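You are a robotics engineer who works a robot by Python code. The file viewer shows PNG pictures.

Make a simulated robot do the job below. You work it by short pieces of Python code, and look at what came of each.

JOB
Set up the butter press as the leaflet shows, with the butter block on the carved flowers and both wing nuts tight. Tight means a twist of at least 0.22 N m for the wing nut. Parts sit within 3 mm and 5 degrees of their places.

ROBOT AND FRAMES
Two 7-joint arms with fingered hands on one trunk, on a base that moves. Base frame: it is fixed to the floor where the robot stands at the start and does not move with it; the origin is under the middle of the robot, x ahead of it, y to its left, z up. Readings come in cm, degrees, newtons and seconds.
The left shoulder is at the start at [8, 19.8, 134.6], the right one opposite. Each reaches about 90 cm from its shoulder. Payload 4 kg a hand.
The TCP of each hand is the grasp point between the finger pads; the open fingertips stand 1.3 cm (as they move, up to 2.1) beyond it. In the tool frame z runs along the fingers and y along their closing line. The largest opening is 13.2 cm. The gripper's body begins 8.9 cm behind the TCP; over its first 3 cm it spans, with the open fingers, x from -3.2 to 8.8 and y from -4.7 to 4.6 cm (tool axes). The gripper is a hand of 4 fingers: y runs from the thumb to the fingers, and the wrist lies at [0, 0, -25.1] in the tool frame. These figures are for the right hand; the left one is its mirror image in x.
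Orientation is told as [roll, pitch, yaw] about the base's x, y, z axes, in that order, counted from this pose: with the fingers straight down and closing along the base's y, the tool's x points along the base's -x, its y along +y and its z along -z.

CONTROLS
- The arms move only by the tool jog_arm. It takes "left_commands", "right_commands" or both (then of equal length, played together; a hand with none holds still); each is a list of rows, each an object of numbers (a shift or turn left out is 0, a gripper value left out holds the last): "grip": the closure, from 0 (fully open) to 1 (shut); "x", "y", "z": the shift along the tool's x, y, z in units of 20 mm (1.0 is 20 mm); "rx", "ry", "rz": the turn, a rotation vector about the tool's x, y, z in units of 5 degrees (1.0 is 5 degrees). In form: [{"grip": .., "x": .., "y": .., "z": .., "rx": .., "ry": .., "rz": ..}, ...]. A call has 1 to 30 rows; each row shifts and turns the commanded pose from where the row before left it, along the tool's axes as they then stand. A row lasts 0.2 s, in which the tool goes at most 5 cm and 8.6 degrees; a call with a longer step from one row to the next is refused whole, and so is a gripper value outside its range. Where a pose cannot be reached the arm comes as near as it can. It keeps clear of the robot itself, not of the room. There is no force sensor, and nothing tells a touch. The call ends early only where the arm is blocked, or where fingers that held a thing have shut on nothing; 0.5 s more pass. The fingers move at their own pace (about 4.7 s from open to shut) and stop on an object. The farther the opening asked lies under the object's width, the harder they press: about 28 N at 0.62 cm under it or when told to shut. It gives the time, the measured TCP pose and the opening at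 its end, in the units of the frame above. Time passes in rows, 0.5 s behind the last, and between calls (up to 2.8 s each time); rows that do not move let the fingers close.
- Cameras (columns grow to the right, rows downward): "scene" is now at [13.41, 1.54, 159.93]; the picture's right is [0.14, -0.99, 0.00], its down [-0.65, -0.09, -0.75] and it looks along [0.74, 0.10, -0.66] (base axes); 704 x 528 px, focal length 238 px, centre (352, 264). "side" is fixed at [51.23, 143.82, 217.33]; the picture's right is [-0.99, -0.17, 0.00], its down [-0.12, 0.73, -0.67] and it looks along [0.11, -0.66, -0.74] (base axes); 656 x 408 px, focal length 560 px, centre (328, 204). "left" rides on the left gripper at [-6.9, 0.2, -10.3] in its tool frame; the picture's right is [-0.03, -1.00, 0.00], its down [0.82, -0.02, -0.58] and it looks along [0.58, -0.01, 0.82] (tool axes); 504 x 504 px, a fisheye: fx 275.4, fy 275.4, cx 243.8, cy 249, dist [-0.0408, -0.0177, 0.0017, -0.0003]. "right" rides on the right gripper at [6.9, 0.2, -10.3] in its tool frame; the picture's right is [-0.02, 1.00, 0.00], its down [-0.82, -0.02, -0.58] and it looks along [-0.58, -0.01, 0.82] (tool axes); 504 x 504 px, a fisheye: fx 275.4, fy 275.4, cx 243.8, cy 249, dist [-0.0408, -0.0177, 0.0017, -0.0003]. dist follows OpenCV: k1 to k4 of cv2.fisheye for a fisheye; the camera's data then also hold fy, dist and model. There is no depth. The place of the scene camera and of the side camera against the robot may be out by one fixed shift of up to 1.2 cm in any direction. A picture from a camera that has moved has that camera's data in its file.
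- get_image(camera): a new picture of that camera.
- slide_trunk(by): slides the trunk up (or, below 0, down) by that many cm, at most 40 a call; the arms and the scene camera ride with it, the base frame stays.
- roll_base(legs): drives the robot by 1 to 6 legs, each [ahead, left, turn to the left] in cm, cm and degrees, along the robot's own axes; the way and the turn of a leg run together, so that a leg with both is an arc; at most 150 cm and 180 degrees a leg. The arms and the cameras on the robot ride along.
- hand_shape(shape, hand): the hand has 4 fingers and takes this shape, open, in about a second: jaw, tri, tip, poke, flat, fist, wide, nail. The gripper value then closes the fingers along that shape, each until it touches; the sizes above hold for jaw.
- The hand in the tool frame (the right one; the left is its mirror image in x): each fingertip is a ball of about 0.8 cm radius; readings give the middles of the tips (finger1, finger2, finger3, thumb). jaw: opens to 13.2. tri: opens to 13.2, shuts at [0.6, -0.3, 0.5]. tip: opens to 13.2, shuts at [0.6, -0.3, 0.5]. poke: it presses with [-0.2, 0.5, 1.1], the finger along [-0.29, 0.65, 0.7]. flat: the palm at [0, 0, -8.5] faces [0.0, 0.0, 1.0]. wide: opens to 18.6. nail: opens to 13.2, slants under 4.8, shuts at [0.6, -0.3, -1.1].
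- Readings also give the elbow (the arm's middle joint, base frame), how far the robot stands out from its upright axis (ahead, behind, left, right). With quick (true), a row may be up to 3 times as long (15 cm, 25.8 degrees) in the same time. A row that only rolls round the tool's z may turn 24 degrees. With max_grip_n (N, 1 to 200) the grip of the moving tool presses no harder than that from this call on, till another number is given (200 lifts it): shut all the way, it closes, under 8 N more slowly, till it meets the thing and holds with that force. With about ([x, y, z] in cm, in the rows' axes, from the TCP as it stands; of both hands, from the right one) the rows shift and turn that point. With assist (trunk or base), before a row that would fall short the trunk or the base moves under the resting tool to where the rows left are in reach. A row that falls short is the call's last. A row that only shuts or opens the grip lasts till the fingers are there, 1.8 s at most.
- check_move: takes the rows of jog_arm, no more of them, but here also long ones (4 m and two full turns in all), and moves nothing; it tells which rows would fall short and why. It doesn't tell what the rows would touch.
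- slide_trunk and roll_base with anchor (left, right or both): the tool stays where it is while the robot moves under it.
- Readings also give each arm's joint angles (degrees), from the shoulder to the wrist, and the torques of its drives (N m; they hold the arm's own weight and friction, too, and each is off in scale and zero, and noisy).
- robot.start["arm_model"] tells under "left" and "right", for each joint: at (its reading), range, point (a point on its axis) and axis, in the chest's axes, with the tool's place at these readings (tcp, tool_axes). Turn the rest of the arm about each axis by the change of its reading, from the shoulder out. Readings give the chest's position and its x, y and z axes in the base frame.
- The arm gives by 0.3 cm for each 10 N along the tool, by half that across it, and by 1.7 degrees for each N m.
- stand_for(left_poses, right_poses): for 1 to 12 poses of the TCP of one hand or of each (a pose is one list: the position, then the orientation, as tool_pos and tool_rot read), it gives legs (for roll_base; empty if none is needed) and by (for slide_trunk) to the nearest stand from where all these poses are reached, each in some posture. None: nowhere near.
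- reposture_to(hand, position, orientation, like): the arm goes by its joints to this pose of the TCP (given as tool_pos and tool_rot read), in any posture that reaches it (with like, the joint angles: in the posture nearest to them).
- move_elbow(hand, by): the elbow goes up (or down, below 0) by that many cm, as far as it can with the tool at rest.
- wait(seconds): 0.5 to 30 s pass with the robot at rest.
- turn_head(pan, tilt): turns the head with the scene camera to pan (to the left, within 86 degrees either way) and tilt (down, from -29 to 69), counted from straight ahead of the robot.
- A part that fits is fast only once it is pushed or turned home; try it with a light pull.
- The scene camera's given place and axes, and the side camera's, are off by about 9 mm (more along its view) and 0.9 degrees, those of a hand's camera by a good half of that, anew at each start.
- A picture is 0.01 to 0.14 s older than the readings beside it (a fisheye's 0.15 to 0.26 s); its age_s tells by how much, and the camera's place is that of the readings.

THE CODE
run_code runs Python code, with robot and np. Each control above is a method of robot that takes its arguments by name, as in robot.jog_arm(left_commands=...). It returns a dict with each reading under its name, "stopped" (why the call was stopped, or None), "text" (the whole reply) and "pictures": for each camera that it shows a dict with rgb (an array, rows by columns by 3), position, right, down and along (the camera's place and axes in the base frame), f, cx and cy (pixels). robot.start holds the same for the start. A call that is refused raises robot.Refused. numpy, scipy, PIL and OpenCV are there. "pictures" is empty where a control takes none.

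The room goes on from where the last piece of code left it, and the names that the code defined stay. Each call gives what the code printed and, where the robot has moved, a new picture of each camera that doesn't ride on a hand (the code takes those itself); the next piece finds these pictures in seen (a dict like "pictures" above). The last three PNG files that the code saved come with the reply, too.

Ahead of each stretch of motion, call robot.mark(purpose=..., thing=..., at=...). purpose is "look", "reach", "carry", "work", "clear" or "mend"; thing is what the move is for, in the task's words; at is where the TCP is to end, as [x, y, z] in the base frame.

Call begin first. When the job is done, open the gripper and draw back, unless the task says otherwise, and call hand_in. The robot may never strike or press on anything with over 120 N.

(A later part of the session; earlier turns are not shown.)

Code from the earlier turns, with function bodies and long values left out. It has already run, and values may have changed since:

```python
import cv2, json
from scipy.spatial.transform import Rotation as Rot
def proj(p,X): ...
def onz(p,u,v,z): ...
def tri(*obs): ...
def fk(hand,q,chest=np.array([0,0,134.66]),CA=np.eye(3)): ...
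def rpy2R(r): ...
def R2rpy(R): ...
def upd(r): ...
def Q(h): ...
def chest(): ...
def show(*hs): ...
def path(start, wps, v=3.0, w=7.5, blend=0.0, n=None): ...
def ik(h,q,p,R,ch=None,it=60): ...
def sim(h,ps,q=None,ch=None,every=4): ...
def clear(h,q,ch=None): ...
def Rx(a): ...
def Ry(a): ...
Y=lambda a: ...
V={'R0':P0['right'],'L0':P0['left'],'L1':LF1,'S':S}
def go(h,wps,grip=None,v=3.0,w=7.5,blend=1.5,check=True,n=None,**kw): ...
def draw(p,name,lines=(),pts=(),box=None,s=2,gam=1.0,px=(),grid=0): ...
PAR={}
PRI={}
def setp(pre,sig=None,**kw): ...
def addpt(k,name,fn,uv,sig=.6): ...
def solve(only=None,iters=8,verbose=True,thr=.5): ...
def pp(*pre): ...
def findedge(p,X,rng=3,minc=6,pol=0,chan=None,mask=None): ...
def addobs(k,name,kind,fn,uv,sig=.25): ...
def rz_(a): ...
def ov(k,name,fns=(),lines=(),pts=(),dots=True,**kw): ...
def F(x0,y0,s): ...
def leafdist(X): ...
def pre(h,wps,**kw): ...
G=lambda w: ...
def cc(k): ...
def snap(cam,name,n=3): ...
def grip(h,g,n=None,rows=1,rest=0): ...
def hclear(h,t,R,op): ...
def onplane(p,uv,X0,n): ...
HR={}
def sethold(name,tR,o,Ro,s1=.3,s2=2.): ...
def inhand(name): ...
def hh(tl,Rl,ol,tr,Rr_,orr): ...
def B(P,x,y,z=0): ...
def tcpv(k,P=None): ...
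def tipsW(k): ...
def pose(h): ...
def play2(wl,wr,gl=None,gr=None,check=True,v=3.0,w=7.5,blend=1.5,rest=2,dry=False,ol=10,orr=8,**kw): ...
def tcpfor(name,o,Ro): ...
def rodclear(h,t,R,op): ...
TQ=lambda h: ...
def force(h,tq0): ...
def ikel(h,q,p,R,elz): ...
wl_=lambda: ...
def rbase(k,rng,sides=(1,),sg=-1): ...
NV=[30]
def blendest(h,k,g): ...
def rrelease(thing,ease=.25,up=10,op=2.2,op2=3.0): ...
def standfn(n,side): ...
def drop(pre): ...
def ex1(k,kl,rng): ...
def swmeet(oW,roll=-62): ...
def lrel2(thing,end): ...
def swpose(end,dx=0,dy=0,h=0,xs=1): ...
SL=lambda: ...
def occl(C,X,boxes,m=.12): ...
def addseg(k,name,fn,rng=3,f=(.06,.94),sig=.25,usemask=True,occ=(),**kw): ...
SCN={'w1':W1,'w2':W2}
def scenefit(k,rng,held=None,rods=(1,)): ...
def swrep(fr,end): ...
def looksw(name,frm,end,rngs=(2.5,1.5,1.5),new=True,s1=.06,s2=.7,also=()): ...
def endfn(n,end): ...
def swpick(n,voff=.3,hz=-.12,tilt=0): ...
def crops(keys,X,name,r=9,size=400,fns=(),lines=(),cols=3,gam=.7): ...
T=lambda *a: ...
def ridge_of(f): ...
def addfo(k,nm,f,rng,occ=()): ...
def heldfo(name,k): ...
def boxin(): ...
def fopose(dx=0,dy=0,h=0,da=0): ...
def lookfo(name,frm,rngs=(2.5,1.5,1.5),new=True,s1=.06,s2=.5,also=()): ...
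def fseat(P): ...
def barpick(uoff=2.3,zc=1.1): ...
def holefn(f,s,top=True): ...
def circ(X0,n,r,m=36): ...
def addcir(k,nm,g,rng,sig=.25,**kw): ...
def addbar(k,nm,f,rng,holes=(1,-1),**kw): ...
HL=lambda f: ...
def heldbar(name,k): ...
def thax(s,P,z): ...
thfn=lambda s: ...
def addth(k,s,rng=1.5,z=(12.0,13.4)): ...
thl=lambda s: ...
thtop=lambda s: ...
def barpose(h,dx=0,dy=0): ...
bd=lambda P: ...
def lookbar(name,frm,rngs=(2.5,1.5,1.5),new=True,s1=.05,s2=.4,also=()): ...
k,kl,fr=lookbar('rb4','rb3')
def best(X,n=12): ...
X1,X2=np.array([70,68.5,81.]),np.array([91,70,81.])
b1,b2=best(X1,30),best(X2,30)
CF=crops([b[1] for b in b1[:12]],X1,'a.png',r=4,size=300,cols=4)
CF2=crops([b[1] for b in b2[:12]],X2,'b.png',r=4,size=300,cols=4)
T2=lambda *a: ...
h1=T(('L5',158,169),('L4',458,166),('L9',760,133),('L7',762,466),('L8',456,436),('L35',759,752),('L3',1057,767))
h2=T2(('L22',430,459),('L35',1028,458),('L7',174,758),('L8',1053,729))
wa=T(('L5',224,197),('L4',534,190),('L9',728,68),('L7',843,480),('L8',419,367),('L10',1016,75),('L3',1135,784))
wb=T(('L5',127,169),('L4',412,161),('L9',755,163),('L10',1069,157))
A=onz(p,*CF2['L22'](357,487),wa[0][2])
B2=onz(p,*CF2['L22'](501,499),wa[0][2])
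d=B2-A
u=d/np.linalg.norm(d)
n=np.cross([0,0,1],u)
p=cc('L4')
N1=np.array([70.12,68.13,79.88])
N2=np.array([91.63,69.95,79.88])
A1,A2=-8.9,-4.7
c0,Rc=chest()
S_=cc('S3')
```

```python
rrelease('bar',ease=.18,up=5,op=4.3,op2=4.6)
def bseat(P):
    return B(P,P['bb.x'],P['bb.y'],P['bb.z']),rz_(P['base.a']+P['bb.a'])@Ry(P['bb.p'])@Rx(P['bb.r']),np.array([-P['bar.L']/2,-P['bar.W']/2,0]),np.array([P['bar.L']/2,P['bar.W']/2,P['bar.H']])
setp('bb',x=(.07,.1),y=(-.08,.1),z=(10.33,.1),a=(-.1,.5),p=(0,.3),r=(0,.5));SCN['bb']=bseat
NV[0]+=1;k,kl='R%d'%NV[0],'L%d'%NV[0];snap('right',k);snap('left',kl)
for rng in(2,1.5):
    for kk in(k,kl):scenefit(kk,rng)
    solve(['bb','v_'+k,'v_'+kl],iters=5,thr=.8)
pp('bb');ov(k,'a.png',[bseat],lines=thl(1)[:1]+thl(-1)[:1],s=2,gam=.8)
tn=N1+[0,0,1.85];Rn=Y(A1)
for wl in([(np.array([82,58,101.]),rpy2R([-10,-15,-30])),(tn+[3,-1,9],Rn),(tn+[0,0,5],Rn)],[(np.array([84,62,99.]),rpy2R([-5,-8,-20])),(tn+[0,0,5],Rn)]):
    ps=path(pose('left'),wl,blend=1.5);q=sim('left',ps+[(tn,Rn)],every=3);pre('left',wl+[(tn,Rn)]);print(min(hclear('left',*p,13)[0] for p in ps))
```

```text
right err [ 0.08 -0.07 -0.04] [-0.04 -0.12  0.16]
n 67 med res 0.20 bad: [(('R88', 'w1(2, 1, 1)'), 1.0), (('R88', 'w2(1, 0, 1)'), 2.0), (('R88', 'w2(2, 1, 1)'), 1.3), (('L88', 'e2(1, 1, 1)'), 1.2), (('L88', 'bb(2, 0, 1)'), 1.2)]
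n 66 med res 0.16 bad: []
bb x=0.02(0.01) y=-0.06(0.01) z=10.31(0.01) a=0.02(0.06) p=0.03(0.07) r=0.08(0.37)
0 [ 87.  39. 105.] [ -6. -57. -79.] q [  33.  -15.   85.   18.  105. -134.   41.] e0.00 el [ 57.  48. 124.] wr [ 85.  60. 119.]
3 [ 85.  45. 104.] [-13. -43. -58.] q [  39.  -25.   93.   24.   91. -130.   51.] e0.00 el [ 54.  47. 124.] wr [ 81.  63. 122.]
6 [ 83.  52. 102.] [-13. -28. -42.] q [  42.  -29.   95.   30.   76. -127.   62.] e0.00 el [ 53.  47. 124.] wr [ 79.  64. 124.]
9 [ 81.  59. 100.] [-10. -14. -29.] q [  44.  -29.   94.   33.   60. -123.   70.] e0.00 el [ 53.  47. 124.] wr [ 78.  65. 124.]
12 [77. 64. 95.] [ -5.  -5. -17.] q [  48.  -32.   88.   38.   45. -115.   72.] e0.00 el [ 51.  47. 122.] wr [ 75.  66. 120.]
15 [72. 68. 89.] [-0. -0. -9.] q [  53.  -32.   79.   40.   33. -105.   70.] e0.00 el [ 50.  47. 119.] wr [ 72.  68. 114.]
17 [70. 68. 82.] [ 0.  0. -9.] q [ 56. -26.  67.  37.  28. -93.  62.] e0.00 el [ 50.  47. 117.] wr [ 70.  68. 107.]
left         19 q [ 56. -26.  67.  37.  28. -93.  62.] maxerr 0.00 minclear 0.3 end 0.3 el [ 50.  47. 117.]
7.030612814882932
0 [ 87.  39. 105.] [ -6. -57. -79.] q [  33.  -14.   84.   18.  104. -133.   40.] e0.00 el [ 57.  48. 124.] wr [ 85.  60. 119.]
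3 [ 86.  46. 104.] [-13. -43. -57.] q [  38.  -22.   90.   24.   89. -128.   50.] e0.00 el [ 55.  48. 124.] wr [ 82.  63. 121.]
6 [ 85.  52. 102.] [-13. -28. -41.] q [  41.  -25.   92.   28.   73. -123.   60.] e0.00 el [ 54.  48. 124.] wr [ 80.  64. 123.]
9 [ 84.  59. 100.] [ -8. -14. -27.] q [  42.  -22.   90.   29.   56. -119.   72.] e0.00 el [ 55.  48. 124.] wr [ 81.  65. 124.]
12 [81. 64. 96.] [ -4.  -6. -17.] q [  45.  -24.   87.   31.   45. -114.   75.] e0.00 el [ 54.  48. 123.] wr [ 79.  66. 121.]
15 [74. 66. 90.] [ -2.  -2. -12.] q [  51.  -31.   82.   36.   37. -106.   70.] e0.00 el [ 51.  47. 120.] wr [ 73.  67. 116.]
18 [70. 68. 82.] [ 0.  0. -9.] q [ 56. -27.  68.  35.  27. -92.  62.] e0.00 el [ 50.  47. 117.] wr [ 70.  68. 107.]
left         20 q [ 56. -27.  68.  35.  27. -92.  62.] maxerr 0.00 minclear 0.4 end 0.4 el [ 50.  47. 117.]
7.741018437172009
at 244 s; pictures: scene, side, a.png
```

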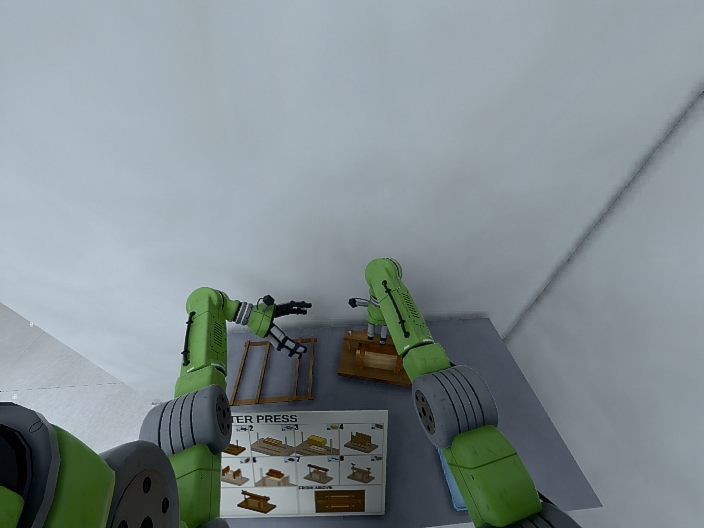

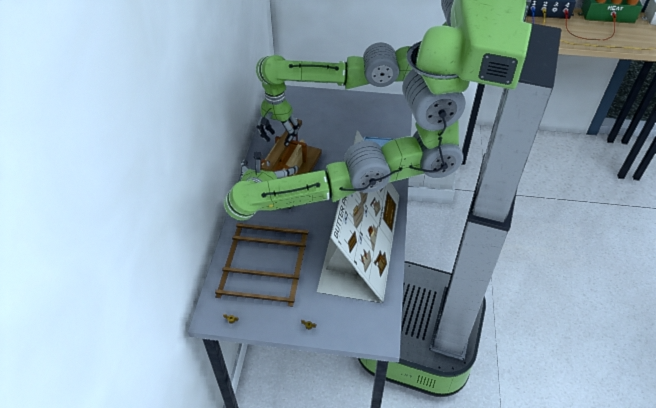

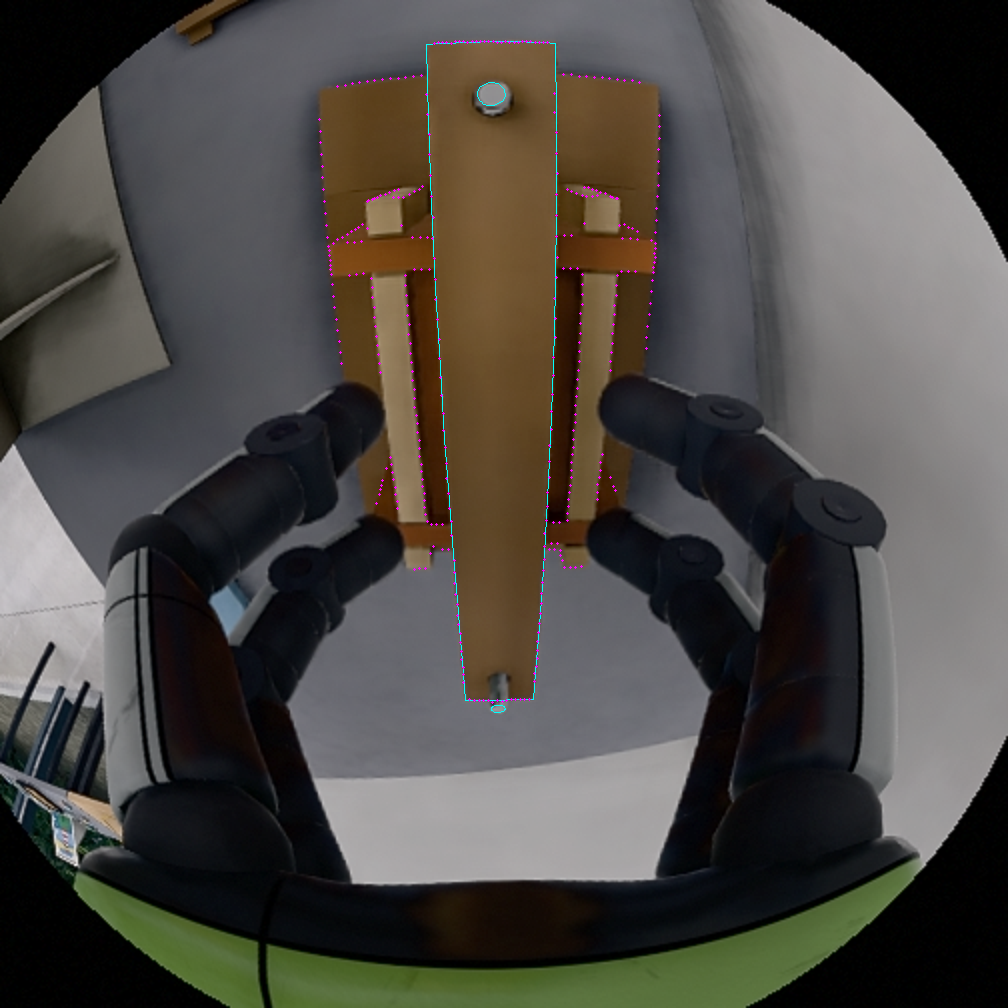

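```python
wl=[(np.array([83,61,99.]),rpy2R([-5,-8,-20])),(tn+[0,0,5],Rn)]
t,Rr=pose('right');wr=[(t+[-5,-6,3],Y(-60)),(np.array([79,-8,100.]),Y(10)),(np.array([77.3,-17,95.]),Y(60))]
pl,pr=play2(wl,wr,dry=True,w=8.2);pre('right',wr);print(min(rodclear('right',*p,4.6) for p in pr))
for ez in(119,120,121):
    qq=ikel('left',q,tn,Rn,ez);print(ez,qq.round(0),clear('left',qq))
robot.mark(purpose='reach',thing='wing nut',at=tn.tolist())
play2(wl,wr,gl=G(2.6),w=8.2);show();print(clear('left',Q('left')));pre('left',[(tn,Rn)])
setp('nut',R=(1.0,.1),H=(1.3,.15),r=(.38,.06),t=(.38,.06),top=(2.3,.15),r0=(1.42,.15),r1=(2.25,.15))
setp('n1',x=(N1[0],.3),y=(N1[1],.3),a=(A1,3));setp('n2',x=(N2[0],.4),y=(N2[1],.4),a=(A2,4))
tabnut=lambda n:(lambda P:(np.array([P[n+'.x'],P[n+'.y'],P['tab.z']]),rz_(P[n+'.a'])))
def nutlines(f):
    o,R=f(PAR)[:2];P=PAR;L=[circ(o+R[:,2]*z,R[:,2],r) for z,r in((P['nut.H'],P['nut.R']),(P['nut.H'],P['nut.r']),(0,P['nut.R']))]
    for s in(-1,1):
        L.append(np.array([[s*P['nut.r0'],-.5,0],[s*P['nut.r1'],-.5,0],[s*P['nut.r1'],.5,0],[s*P['nut.r0'],.5,0],[s*P['nut.r0'],-.5,0]])*[1,P['nut.t'],0]@R.T+o+R[:,2]*P['nut.top'])
    return L
NV[0]+=1;k,kl='R%d'%NV[0],'L%d'%NV[0];snap('right',k);snap('left',kl)
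ov(kl,'a.png',lines=nutlines(tabnut('n1')),box=(170,130,330,290),s=6,gam=.8);ov(k,'b.png',[bseat],lines=thl(-1)[:1],s=2,gam=.8)
```

```text
rows 20 hand-hand 15.4
right        22 q [  19.   -3.   45.   64.   49. -134. -129.] maxerr 0.00 minclear 12.0 end 18.2 el [ 51.  -3. 115.]
3.838079146450109
119 [ 56. -28.  76.  25.  26. -87.  60.] 0.761914311429237
120 [ 56. -28.  80.  20.  25. -85.  59.] 0.9829812589774809
121 [ 56. -28.  83.  14.  24. -82.  58.] 1.2113206362003073
rows 20 hand-hand 15.4
left err [ 0.15  0.   -0.12] [-0.   -0.26 -0.21]
right err [-0.11 -0.09  0.11] [-0.05  0.16 -0.12]
left [70.36, 68.15, 86.58] [0.0, -0.2, -9.1] w 2.63 q [55.8, -32.8, 79.5, 35.7, 30.5, -98.8, 64.7] el [49.42, 46.79, 119.63] 
   tq [-0.74, 6.36, 12.43, 6.21, -0.04, 0.02, -0.06] tips [[-1.76, 2.09, 0.5], [1.73, 2.11, 0.47], [1.83, -2.03, 0.56], [-1.85, -2.12, 0.49]]
right [77.2, -17.1, 95.16] [0.1, 0.1, 59.9] w 4.58 q [19.2, -5.1, 48.8, 61.0, 48.5, -132.4, -129.9] el [50.56, -2.61, 116.21] 
   tq [0.94, 11.89, 11.44, 6.01, -0.03, -0.02, -0.04] tips [[1.79, 3.14, 0.52], [-1.8, 3.07, 0.52], [-1.79, -3.05, 0.48], [1.82, -3.07, 0.55]]
t 249.1 chest [34.65, 24.36, 142.31] base [34.82, 24.39, -9.6]
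3.1404911001801565
left         2 q [ 56. -26.  70.  32.  27. -91.  62.] maxerr 0.00 minclear 0.5 end 0.5 el [ 50.  47. 118.]
at 249 s; pictures: scene, side, a.png, b.png
```

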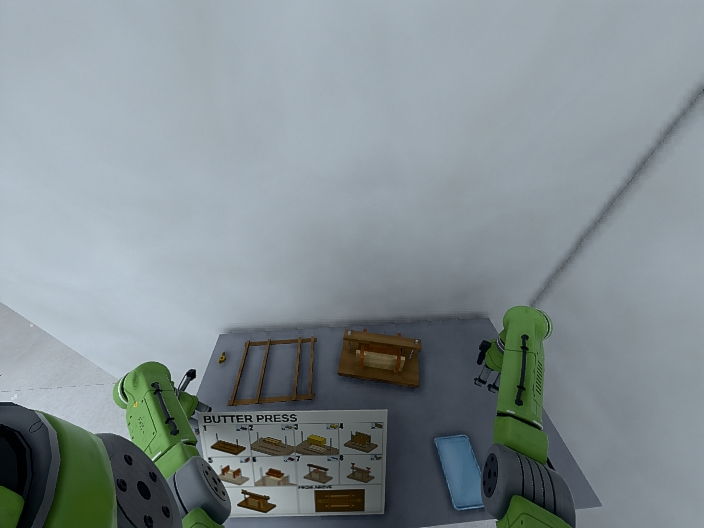

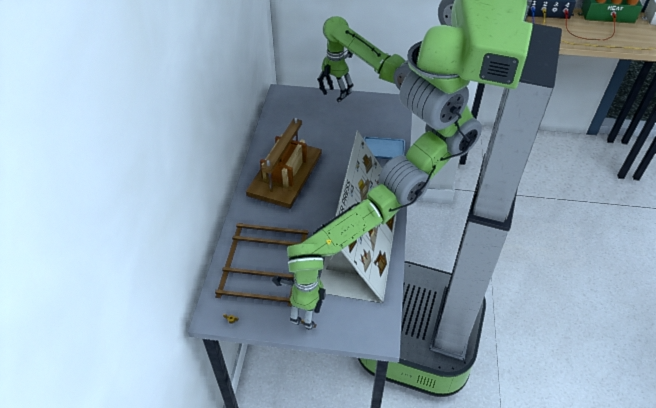

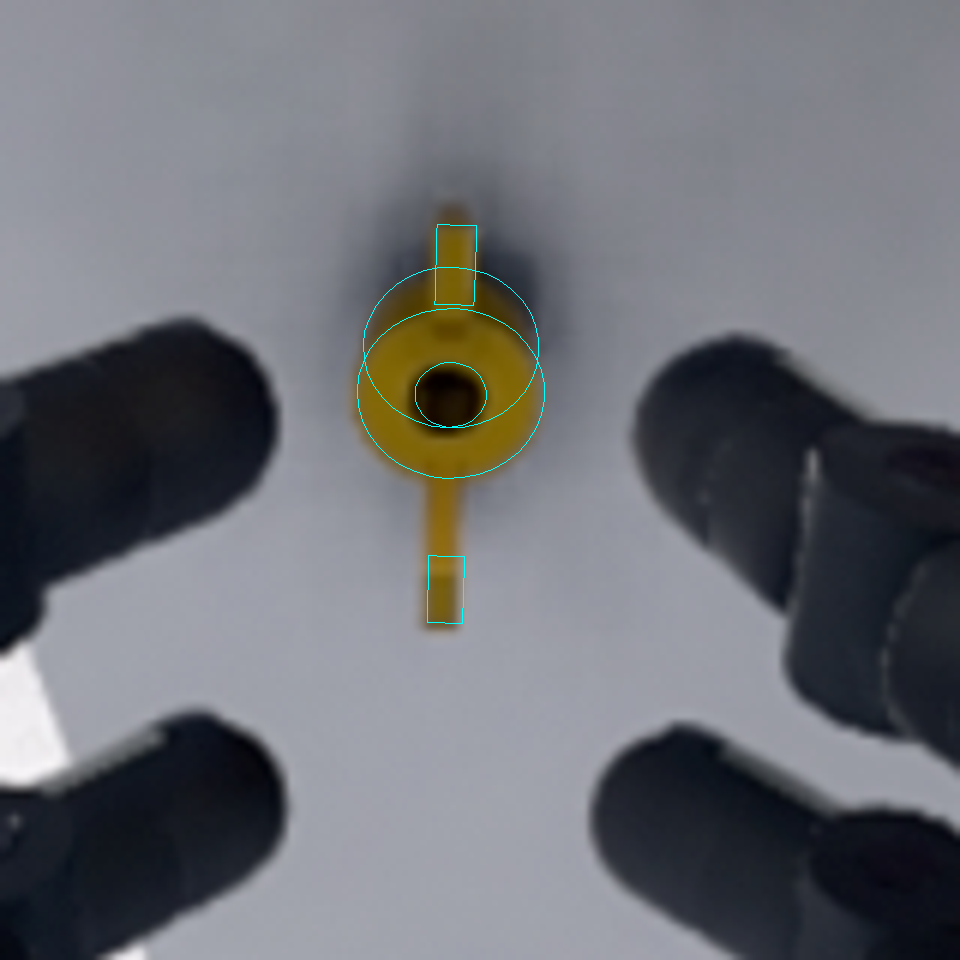

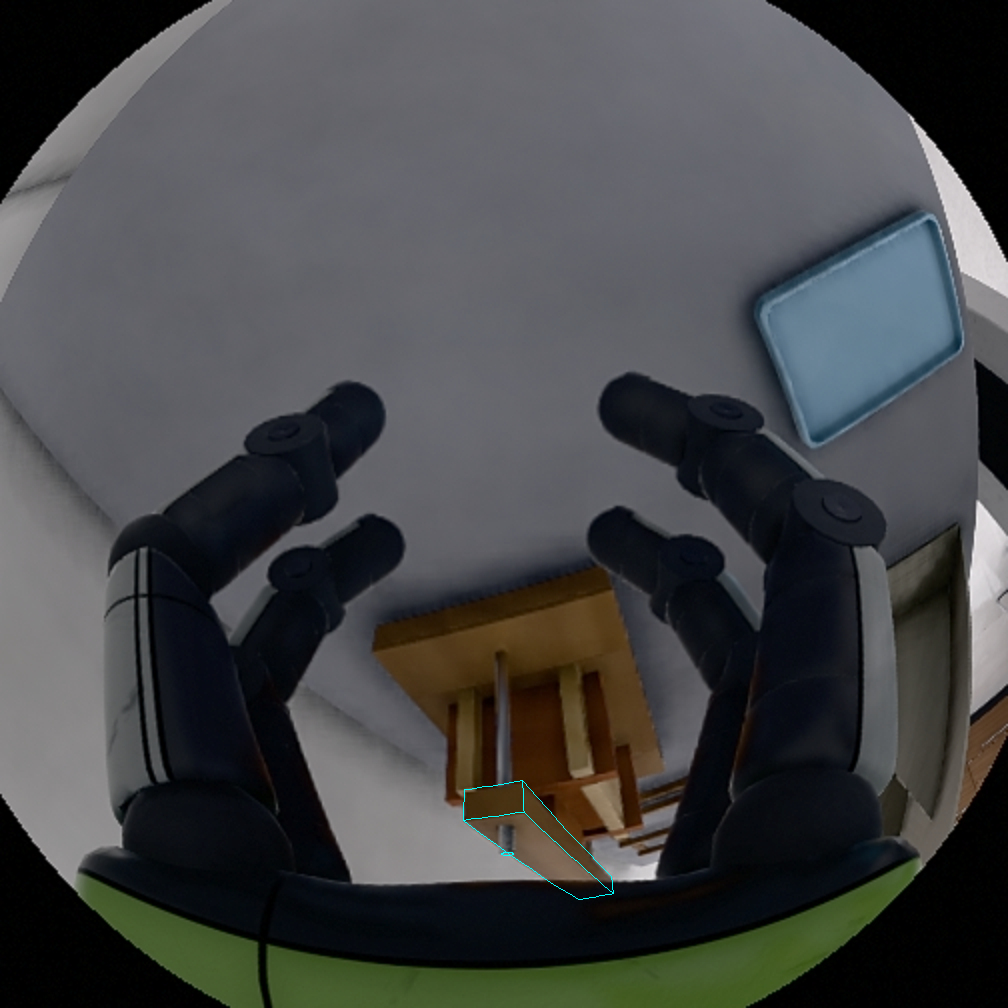

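```python
snap('scene','C9');snap('side','S9')
t,T_,pts,ax=fk('left',Q('left'),*chest());print(pts.round(1))
qb=ikel('left',Q('left'),tn,Rn,120.3);t,T_,pb,ax=fk('left',qb,*chest());print(pb.round(1))
seg=lambda a,b:a+np.linspace(0,1,11)[:,None]*(b-a)
print(leafdist(seg(pb[3],pb[4])).round(1),leafdist(seg(pb[4],pb[5])).round(1),leafdist(seg(pb[5],t)).round(1))
draw(cc('C9'),'a.png',lines=[pts[2:6]],pts=[pts[3],pts[4],pts[5]],box=(90,340,290,528),s=5,gam=.8,grid=20)
draw(cc('S9'),'b.png',lines=[pts[2:6]],pts=[pts[3],pts[4],pts[5]],box=(265,150,445,340),s=5,gam=.8,grid=20)
```

```text
[[ 45.6  42.5 152.3]
 [ 45.5  42.5 142.3]
 [ 39.3  35.9 128.2]
 [ 49.4  46.6 119.3]
 [ 55.7  53.2 114.5]
 [ 69.9  68.1 111.7]
 [ 69.9  68.1 104.7]]
[[ 45.6  42.5 152.3]
 [ 45.5  42.5 142.3]
 [ 40.2  36.9 127.4]
 [ 51.   48.2 120.3]
 [ 56.6  54.  113.7]
 [ 70.1  68.1 106.9]
 [ 70.1  68.1  99.9]]
[20.1 19.2 18.4 17.5 16.7 15.8 14.9 14.1 13.2 12.4 11.5] [11.5 10.1  8.6  7.2  6.2  5.8  6.1  7.   8.4 10.  11.7] [11.7 11.9 12.5 13.1 13.8 14.6 15.5 16.4 17.3 18.3 19.2]
at 249 s; pictures: a.png, b.png
```

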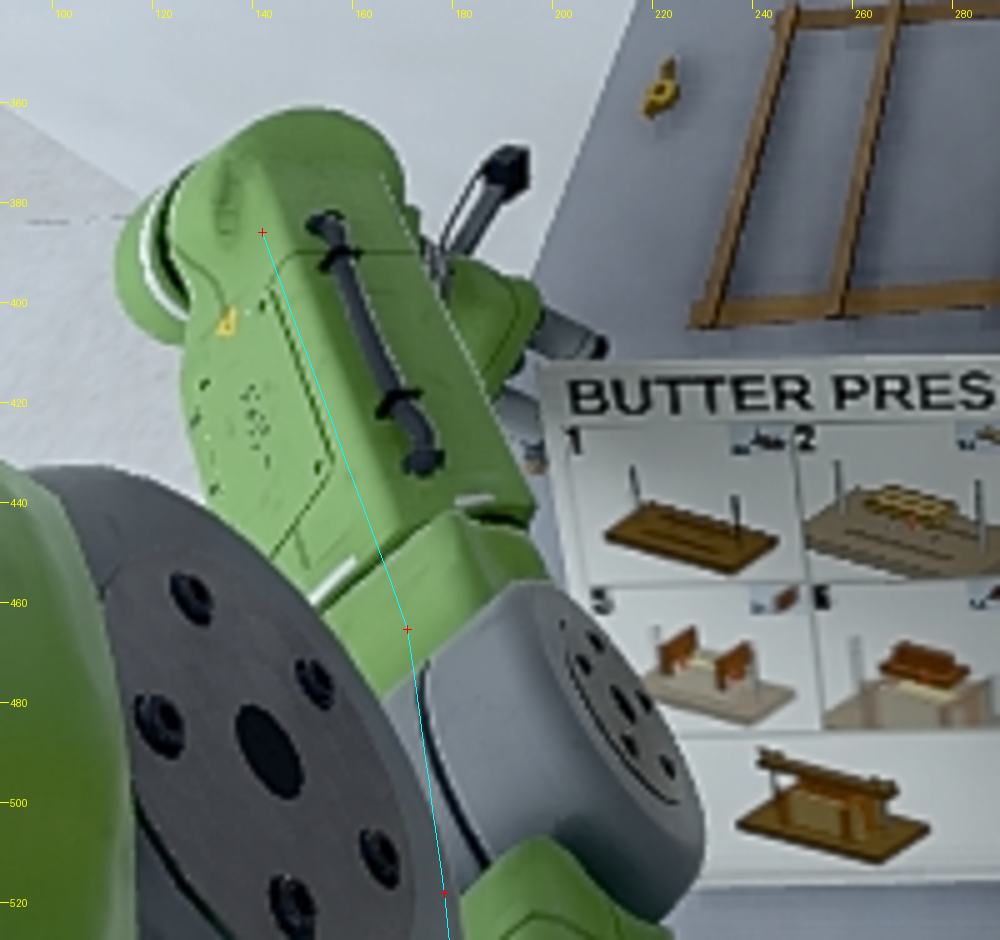

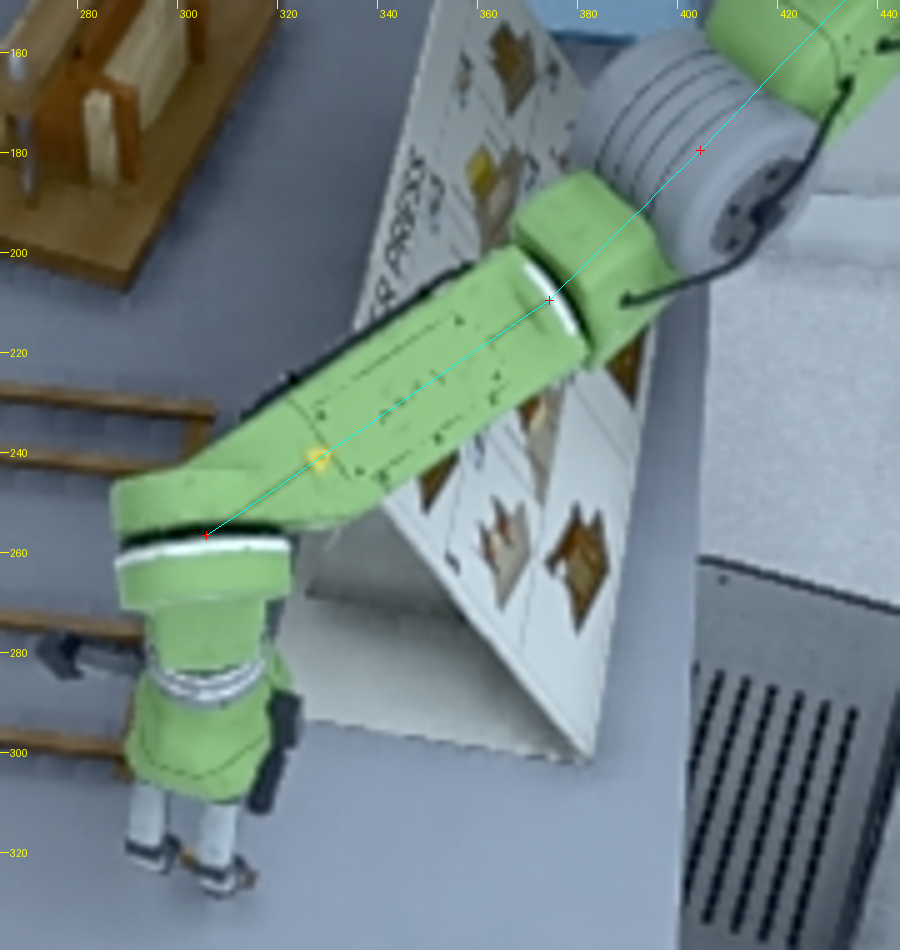

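```python
def nutobs(k,nm,f,rng,wings=True,bottom=True):
    cz=lambda z,r:(lambda P:(f(P)[0]+f(P)[1][:,2]*z(P),f(P)[1][:,2],P[r]))
    p=cc(k);o,R=f(PAR)[:2];c=R.T@(p['position']-o);th=np.linspace(0,2*np.pi,49)
    for nm2,z,r in(('hub',lambda P:P['nut.H'],'nut.R'),('hole',lambda P:P['nut.H'],'nut.r'),('foot',lambda P:0,'nut.R')):
        if nm2=='foot' and not bottom: continue
        loc=np.c_[np.cos(th)*PAR[r],np.sin(th)*PAR[r],0*th+z(PAR)];X=loc@R.T+o;uv=findedge(p,X,rng,minc=6,**({} if nm2=='hole' else dict(chan=(.6,.4,-1))))
        if len(uv):
            j=np.linalg.norm(uv[:,None]-proj(p,X)[None],axis=2).argmin(1);l=loc[j];fr_=(l[:,:2]@c[:2])/np.linalg.norm(c[:2])/PAR[r]
            keep=np.ones(len(uv),bool) if nm2=='hole' else (np.abs(l[:,1])>.4)&((fr_<.1) if nm2=='hub' else (fr_>.3));uv=uv[keep]
        addobs(k,nm+nm2,'cir',cz(z,r),uv,.25 if nm2=='hole' else .35)
    if wings:
        for s in(-1,1):
            for e in(-1,1):
                g=lambda P,s=s,e=e:np.array([[s*P['nut.r0'],e*P['nut.t']/2,P['nut.top']],[s*P['nut.r1'],e*P['nut.t']/2,P['nut.top']]])@f(P)[1].T+f(P)[0]
                addseg(k,nm+'w%d%d'%(s,e),g,rng=min(rng,1.5),f=(.15,.85),usemask=False,sig=.35)
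r=upd(robot.move_elbow(hand='left',by=3));show('left');pre('left',[(tn,Rn)])
f1=tabnut('n1')
for rng in(2,1.5):
    nutobs(kl,'n1',f1,rng)
    for kk in('L4','L5','L7','L9'): nutobs(kk,'n1',f1,rng,wings=kk=='L7')
    solve(['n1','nut','v_'+kl],iters=5)
pp('n1','nut');print(tcpv(kl)[0]-pose('left')[0])
CF=crops([kl,'L4','L5','L7','L9','L10'],N1+[0,0,1.2],'a.png',r=3,lines=nutlines(f1))
```

```text
left [70.39, 68.15, 86.58] [-0.1, -0.2, -9.1] w 2.63 q [55.8, -33.0, 82.0, 31.6, 29.5, -96.5, 63.7] el [49.69, 46.98, 120.16] 
   tq [-0.29, 6.85, 12.23, 6.07, 0.03, 0.0, -0.09] tips [[-1.76, 2.09, 0.5], [1.73, 2.11, 0.47], [1.83, -2.03, 0.56], [-1.85, -2.12, 0.49]]
t 250.4 chest [34.66, 24.38, 142.71] base [34.82, 24.39, -9.6]
left         2 q [ 56. -26.  72.  28.  26. -88.  61.] maxerr 0.00 minclear 0.7 end 0.7 el [ 50.  48. 119.]
n 21 med res 0.21 bad: [(('L4', 'n1hub'), 0.5), (('L4', 'n1hole'), 0.6), (('L5', 'n1hub'), 0.8), (('L5', 'n1hole'), 1.3), (('L5', 'n1foot'), 0.8), (('L9', 'n1hub'), 1.1), (('L9', 'n1hole'), 0.8)]
n 21 med res 0.22 bad: [(('L4', 'n1hub'), 0.5), (('L4', 'n1hole'), 0.7), (('L5', 'n1hub'), 0.9), (('L5', 'n1hole'), 1.1), (('L5', 'n1foot'), 0.9), (('L9', 'n1hub'), 0.9), (('L9', 'n1hole'), 0.7)]
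n1 x=70.16(0.01) y=68.11(0.01) a=-9.32(0.20)
nut R=0.97(0.01) H=1.24(0.02) r=0.40(0.01) t=0.39(0.01) top=2.20(0.07) r0=1.42(0.15) r1=2.25(0.15)
[ 0.09 -0.08 -0.06]
at 250 s; pictures: scene, side, a.png
```

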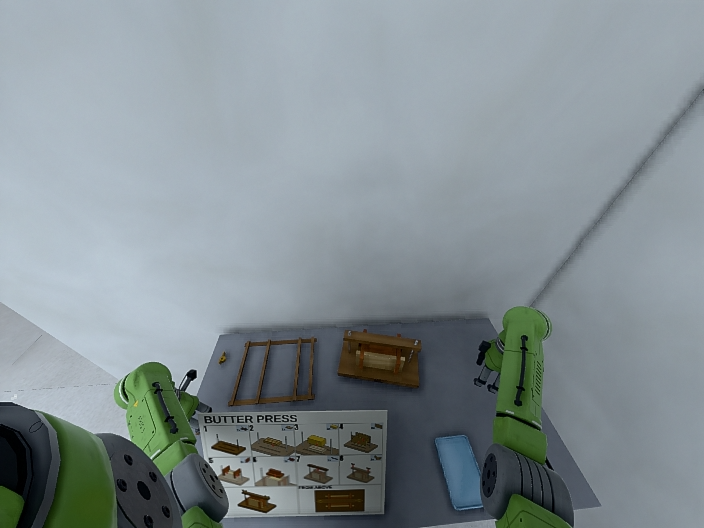

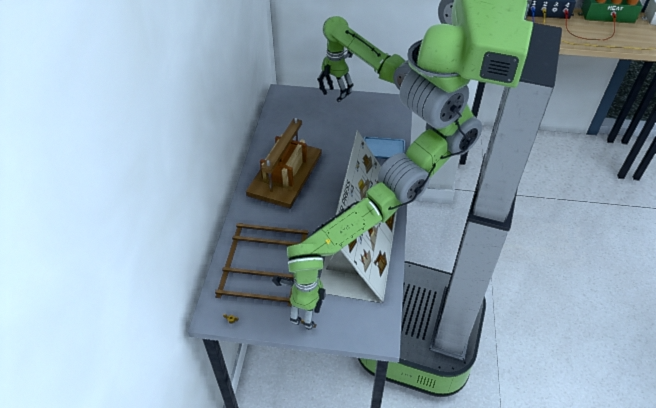

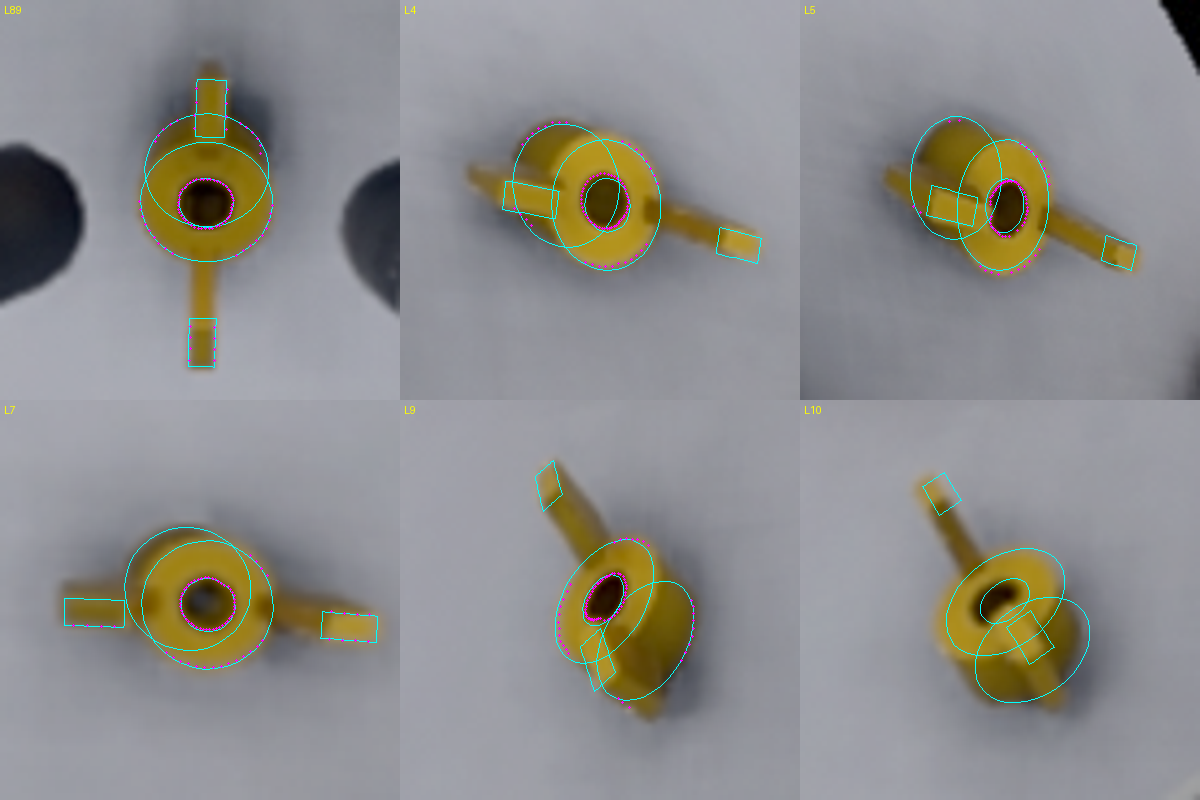

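```python
blendest('left',kl,.8)
tn=f1(PAR)[0]+[0,0,1.9];Rn=Y(PAR['n1.a']);tqL=TQ('left')
go('left',[(tn,Rn,1.)],grip=G(2.0),blend=0);print(clear('left',Q('left')),force('left',tqL))
NV[0]+=1;kl='L%d'%NV[0];snap('left',kl)
for rng in(3,1.5): nutobs(kl,'n1',f1,rng);solve(['v_'+kl],iters=5)
solve(['n1','nut','v_'+kl,'v_L89'],iters=5,thr=1);pp('n1','nut')
o,R=f1(PAR);print((tipsW(kl)-o)@R)
ov(kl,'a.png',lines=nutlines(f1),box=(170,150,330,310),s=6,gam=.8)
snap('scene','C10');draw(cc('C10'),'b.png',box=(90,340,290,528),s=5,gam=.8,grid=20)
```

```text
left err [-0.    0.04 -0.07] [-0.03 -0.12  0.27]
0.7957348164276326 [ 0.25  0.59 -0.74]
n 6 med res 0.28 bad: []
n 7 med res 0.22 bad: [(('L90', 'n1w1-1'), 0.5)]
n 28 med res 0.16 bad: [(('L5', 'n1foot'), 1.0), (('L9', 'n1hub'), 1.1)]
n1 x=70.15(0.01) y=68.11(0.01) a=-9.56(0.13)
nut R=0.97(0.01) H=1.26(0.02) r=0.41(0.00) t=0.40(0.01) top=2.20(0.07) r0=1.42(0.15) r1=2.25(0.15)
[[ 1.84  1.81  1.29]
 [-1.79  1.77  1.37]
 [-1.7  -1.81  1.26]
 [ 1.83 -1.85  1.29]]
at 252 s; pictures: scene, side, a.png, b.png
```

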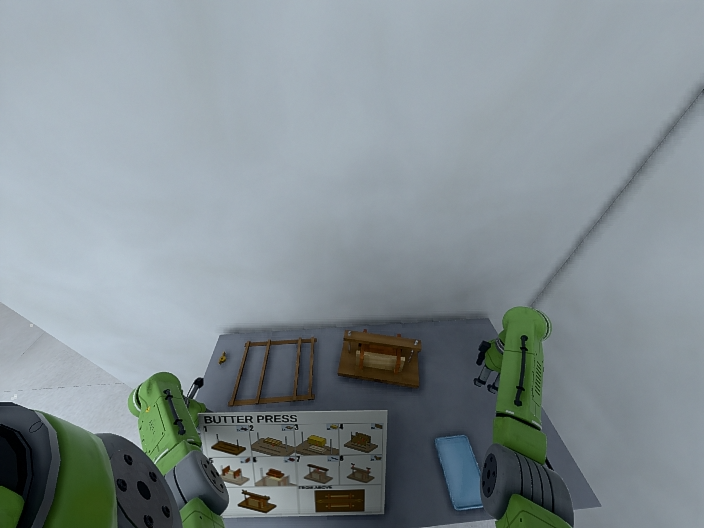

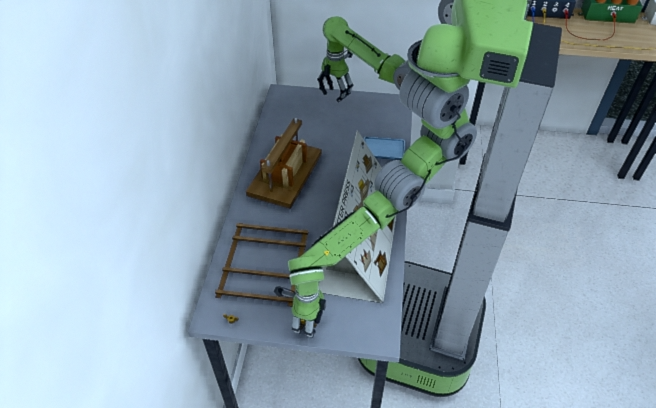

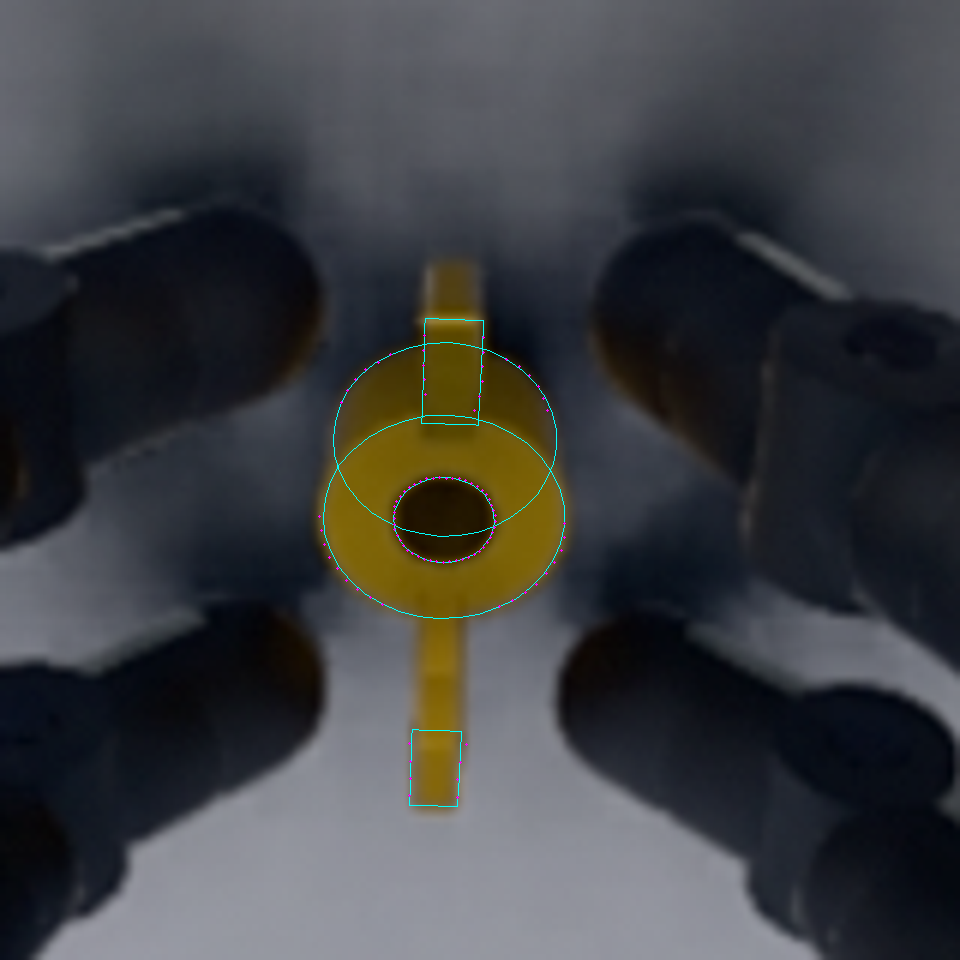

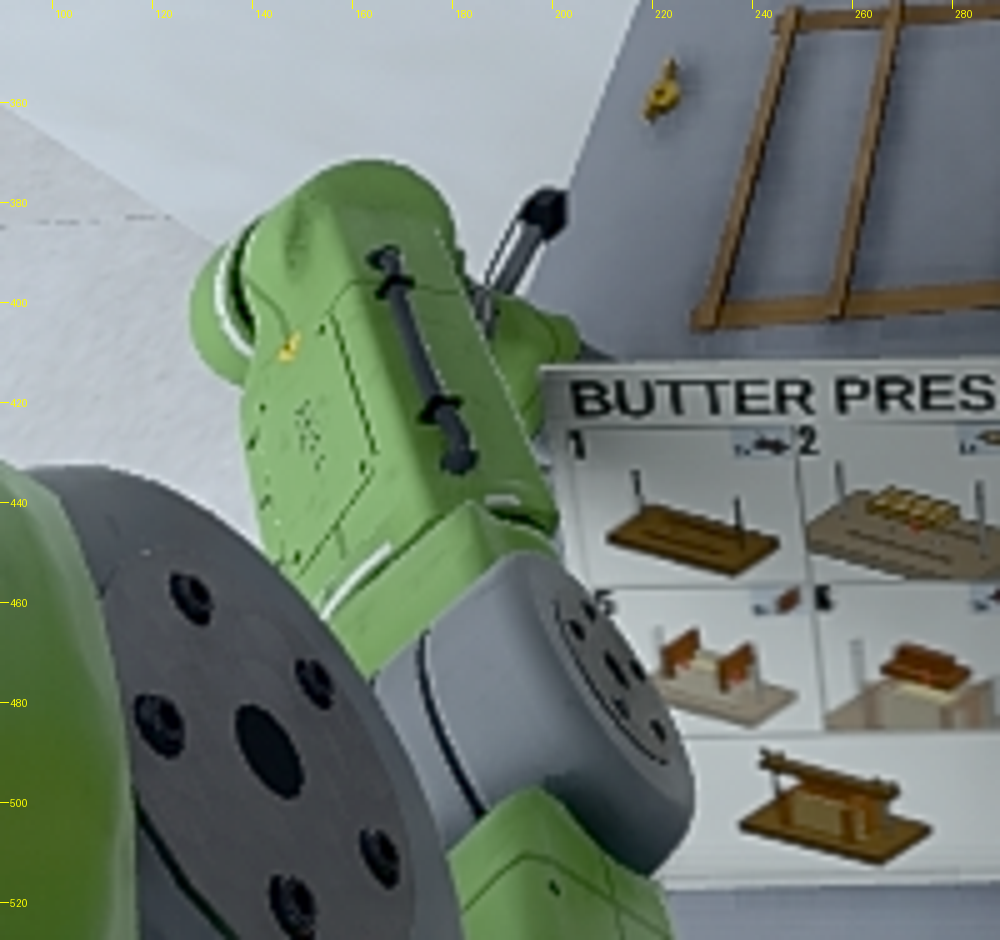

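```python
grip('left',1.0,16,rest=1)
def heldnut(name,k):
    def f(P):
        t,R=tcpv(k,P);return t+R@np.array([P[name+'.%d'%i] for i in range(3)]),R@cv2.Rodrigues(np.radians([P[name+'.%d'%i] for i in(3,4,5)]))[0]@HR[name]
    return f
sethold('ha0',tcpv(kl),o,R);blendest('left',kl,.7)
t,Rr=pose('left');robot.mark(purpose='carry',thing='wing nut',at=thax(-1,PAR,15.5).tolist())
go('left',[(t+[0,0,2.],Rr,.7)],blend=0);show('left')
NV[0]+=1;kl='L%d'%NV[0];snap('left',kl);a,Ra=inhand('ha0');tt,R=tcpv(kl);sethold('ha1',(tt,R),tt+R@a,R@Ra,.1,2.);fn=heldnut('ha1',kl)
for rng in(3,1.5): nutobs(kl,'ha1',fn,rng);solve(['ha1'],iters=5)
pp('ha0','ha1');o,R=fn(PAR);print((tipsW(kl)-o)@R)
ov(kl,'a.png',lines=nutlines(fn),box=(170,150,330,310),s=6,gam=.8)
```

```text
left [70.17, 68.19, 81.66] [-0.1, -0.1, -9.1] w 0.0 q [55.9, -27.0, 72.7, 28.6, 26.1, -88.4, 60.2] el [50.44, 47.58, 118.8] 
   tq [-0.26, 7.18, 12.14, 6.02, 0.03, 0.03, -0.09] tips [[-1.76, 0.79, 0.52], [1.84, 0.57, 0.56], [1.83, -0.81, 0.54], [-1.85, -0.63, 0.53]]
t 253.6 chest [34.66, 24.39, 142.71] base [34.82, 24.39, -9.6]
left err [-0.11  0.04  0.05] [-0.02 -0.08  0.1 ]
left [70.05, 67.98, 83.79] [0.0, -0.1, -9.1] w 0.0 q [55.9, -29.9, 76.9, 30.0, 27.5, -91.8, 61.6] el [50.32, 47.26, 119.36] 
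   tq [-0.38, 7.51, 12.01, 5.78, 0.03, -0.01, -0.09] tips [[-1.76, 0.79, 0.52], [1.84, 0.57, 0.56], [1.83, -0.81, 0.54], [-1.85, -0.63, 0.53]]
t 254.7 chest [34.66, 24.38, 142.71] base [34.82, 24.39, -9.6]
n 2 med res 0.32 bad: [(('L91', 'ha1hole'), 0.5)]
n 2 med res 0.29 bad: []
ha0 0=0.06(9.00) 1=0.04(9.00) 2=1.81(9.00) 3=0.00(9.00) 4=0.00(9.00) 5=0.00(9.00)
ha1 0=0.06(0.06) 1=0.03(0.03) 2=1.80(0.07) 3=-0.32(1.52) 4=-0.56(1.52) 5=-0.00(2.00)
[[ 1.83  0.78  1.27]
 [-1.77  0.54  1.25]
 [-1.75 -0.84  1.28]
 [ 1.93 -0.64  1.26]]
at 255 s; pictures: scene, side, a.png
```

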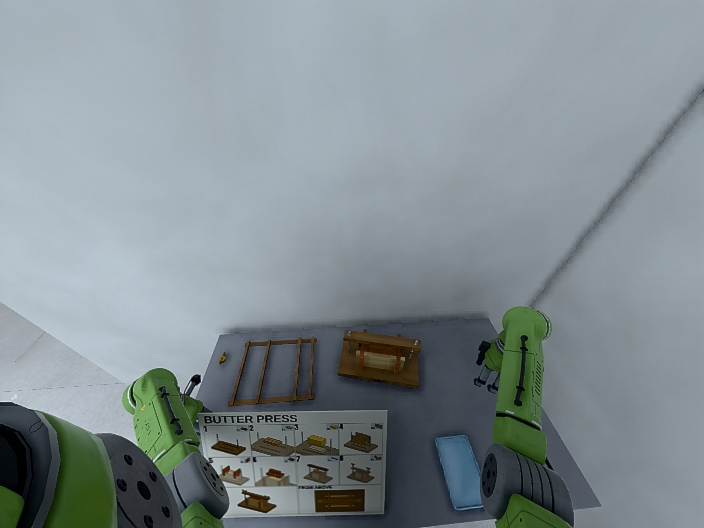

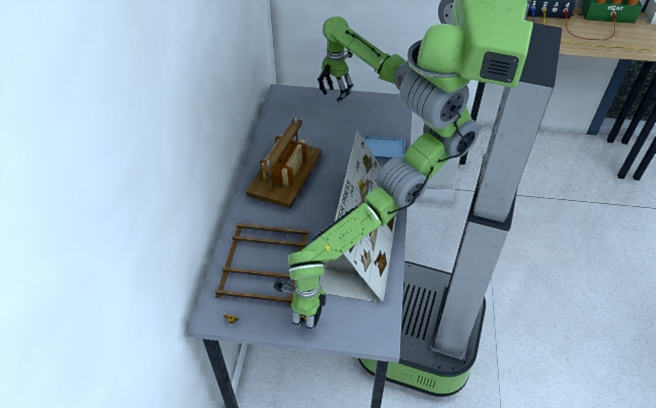

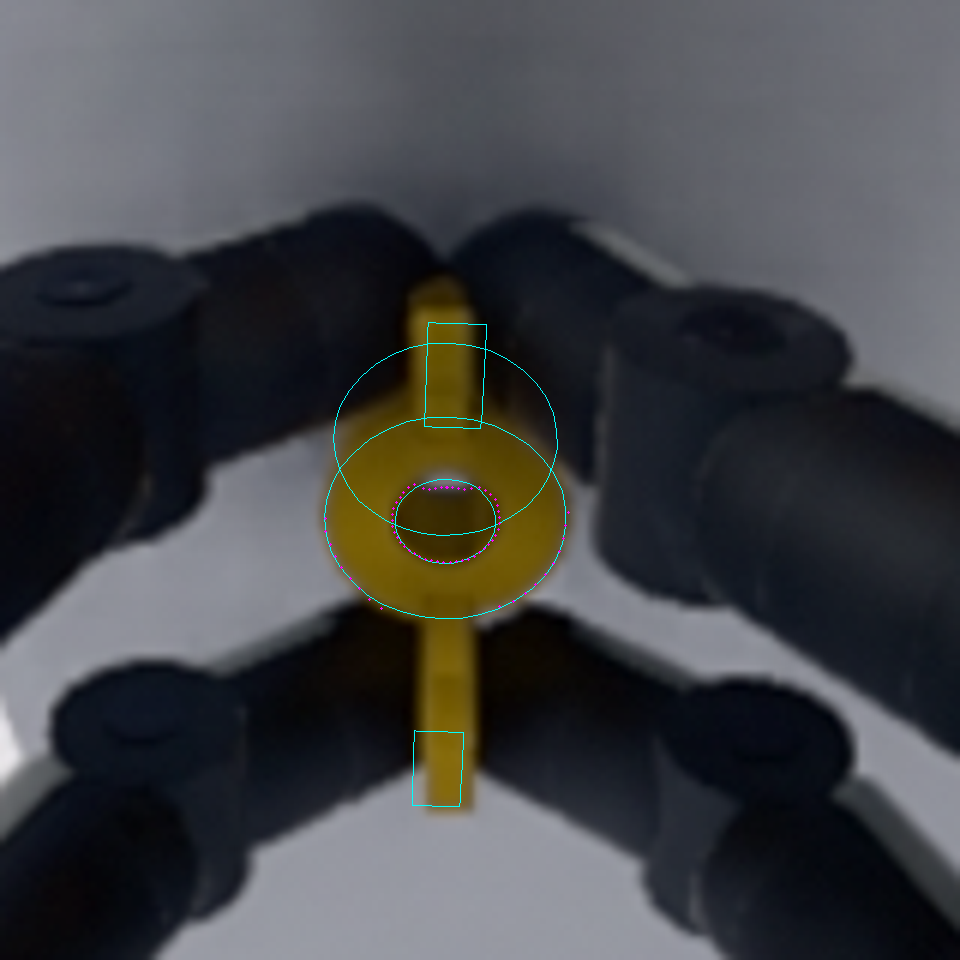

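```python
def wingpt(f,s): return lambda P:f(P)[0]+f(P)[1]@[s*P['nut.r1'],0,P['nut.top']]
FF=F(170,150,6)
addpt('L90','n1wa',wingpt(f1,1),FF(453,321),.35);addpt('L90','n1wb',wingpt(f1,-1),FF(436,810),.35);solve(['nut','n1'],verbose=False,iters=4)
addpt(kl,'ha1wa',wingpt(fn,1),FF(441,306),.35);addpt(kl,'ha1wb',wingpt(fn,-1),FF(450,812),.35)
for i in(3,4,5):PRI['ha1.%d'%i]=(0,5.)
solve(['ha1'],iters=5,verbose=False);nutobs(kl,'ha1',fn,1.5,bottom=False);solve(['ha1'],iters=5);pp('ha1','nut')
def nutpose(s,h,yaw,dx=0,dy=0): return thax(s,PAR,h)+[dx,dy,0],rz_(yaw)
tg=tcpfor('ha1',*nutpose(-1,14.6,-15));t,Rr=pose('left');print(tg[0],R2rpy(tg[1]))
wl=[(t+[1,1,5],Rr),(np.array([82,60,98.]),Rr),(np.array([86,30,102.]),tg[1]),(tg[0]+[0,2,3],tg[1]),tg+(1.3,)]
Ro=Rot.from_rotvec(np.radians(35)*np.array([np.sin(np.radians(60)),-np.cos(np.radians(60)),0])).as_matrix()@Y(60);print(Ro[:,2])
wr=[(np.array([81.1,-10,95.5]),Ro)]
pre('left',wl);pre('right',wr);pl,pr=play2(wl,wr,dry=True,v=3.8,ol=0,orr=5.5);print(min(rodclear('left',*p,0) for p in pl[:-4]),min(hh(tg[0]-[0,0,2],Y(a),0,*wr[0],5.5) for a in range(0,360,10)))
```

```text
n 8 med res 0.16 bad: []
ha1 0=0.08(0.05) 1=0.03(0.02) 2=1.77(0.06) 3=-0.52(0.47) 4=2.52(0.61) 5=-2.92(0.14)
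nut R=0.97(0.00) H=1.27(0.01) r=0.41(0.00) t=0.40(0.01) top=2.24(0.02) r0=1.42(0.15) r1=2.26(0.01)
[87.56  1.21 99.13] [ -0.42  -2.65 -17.5 ]
[ 0.29  0.5  -0.82]
left         30 q [ -36.   38.   40.    9.   31. -102.  149.] maxerr 0.01 minclear 3.4 end 14.4 el [ 65.  23. 130.]
right        5 q [  27.   -3.   44.   57.   79. -125. -138.] maxerr 0.00 minclear 18.9 end 20.1 el [ 49.  -4. 116.]
rows 24 hand-hand 7.6
4.824993497636711 6.872704342990064
at 255 s; pictures: scene, side
```

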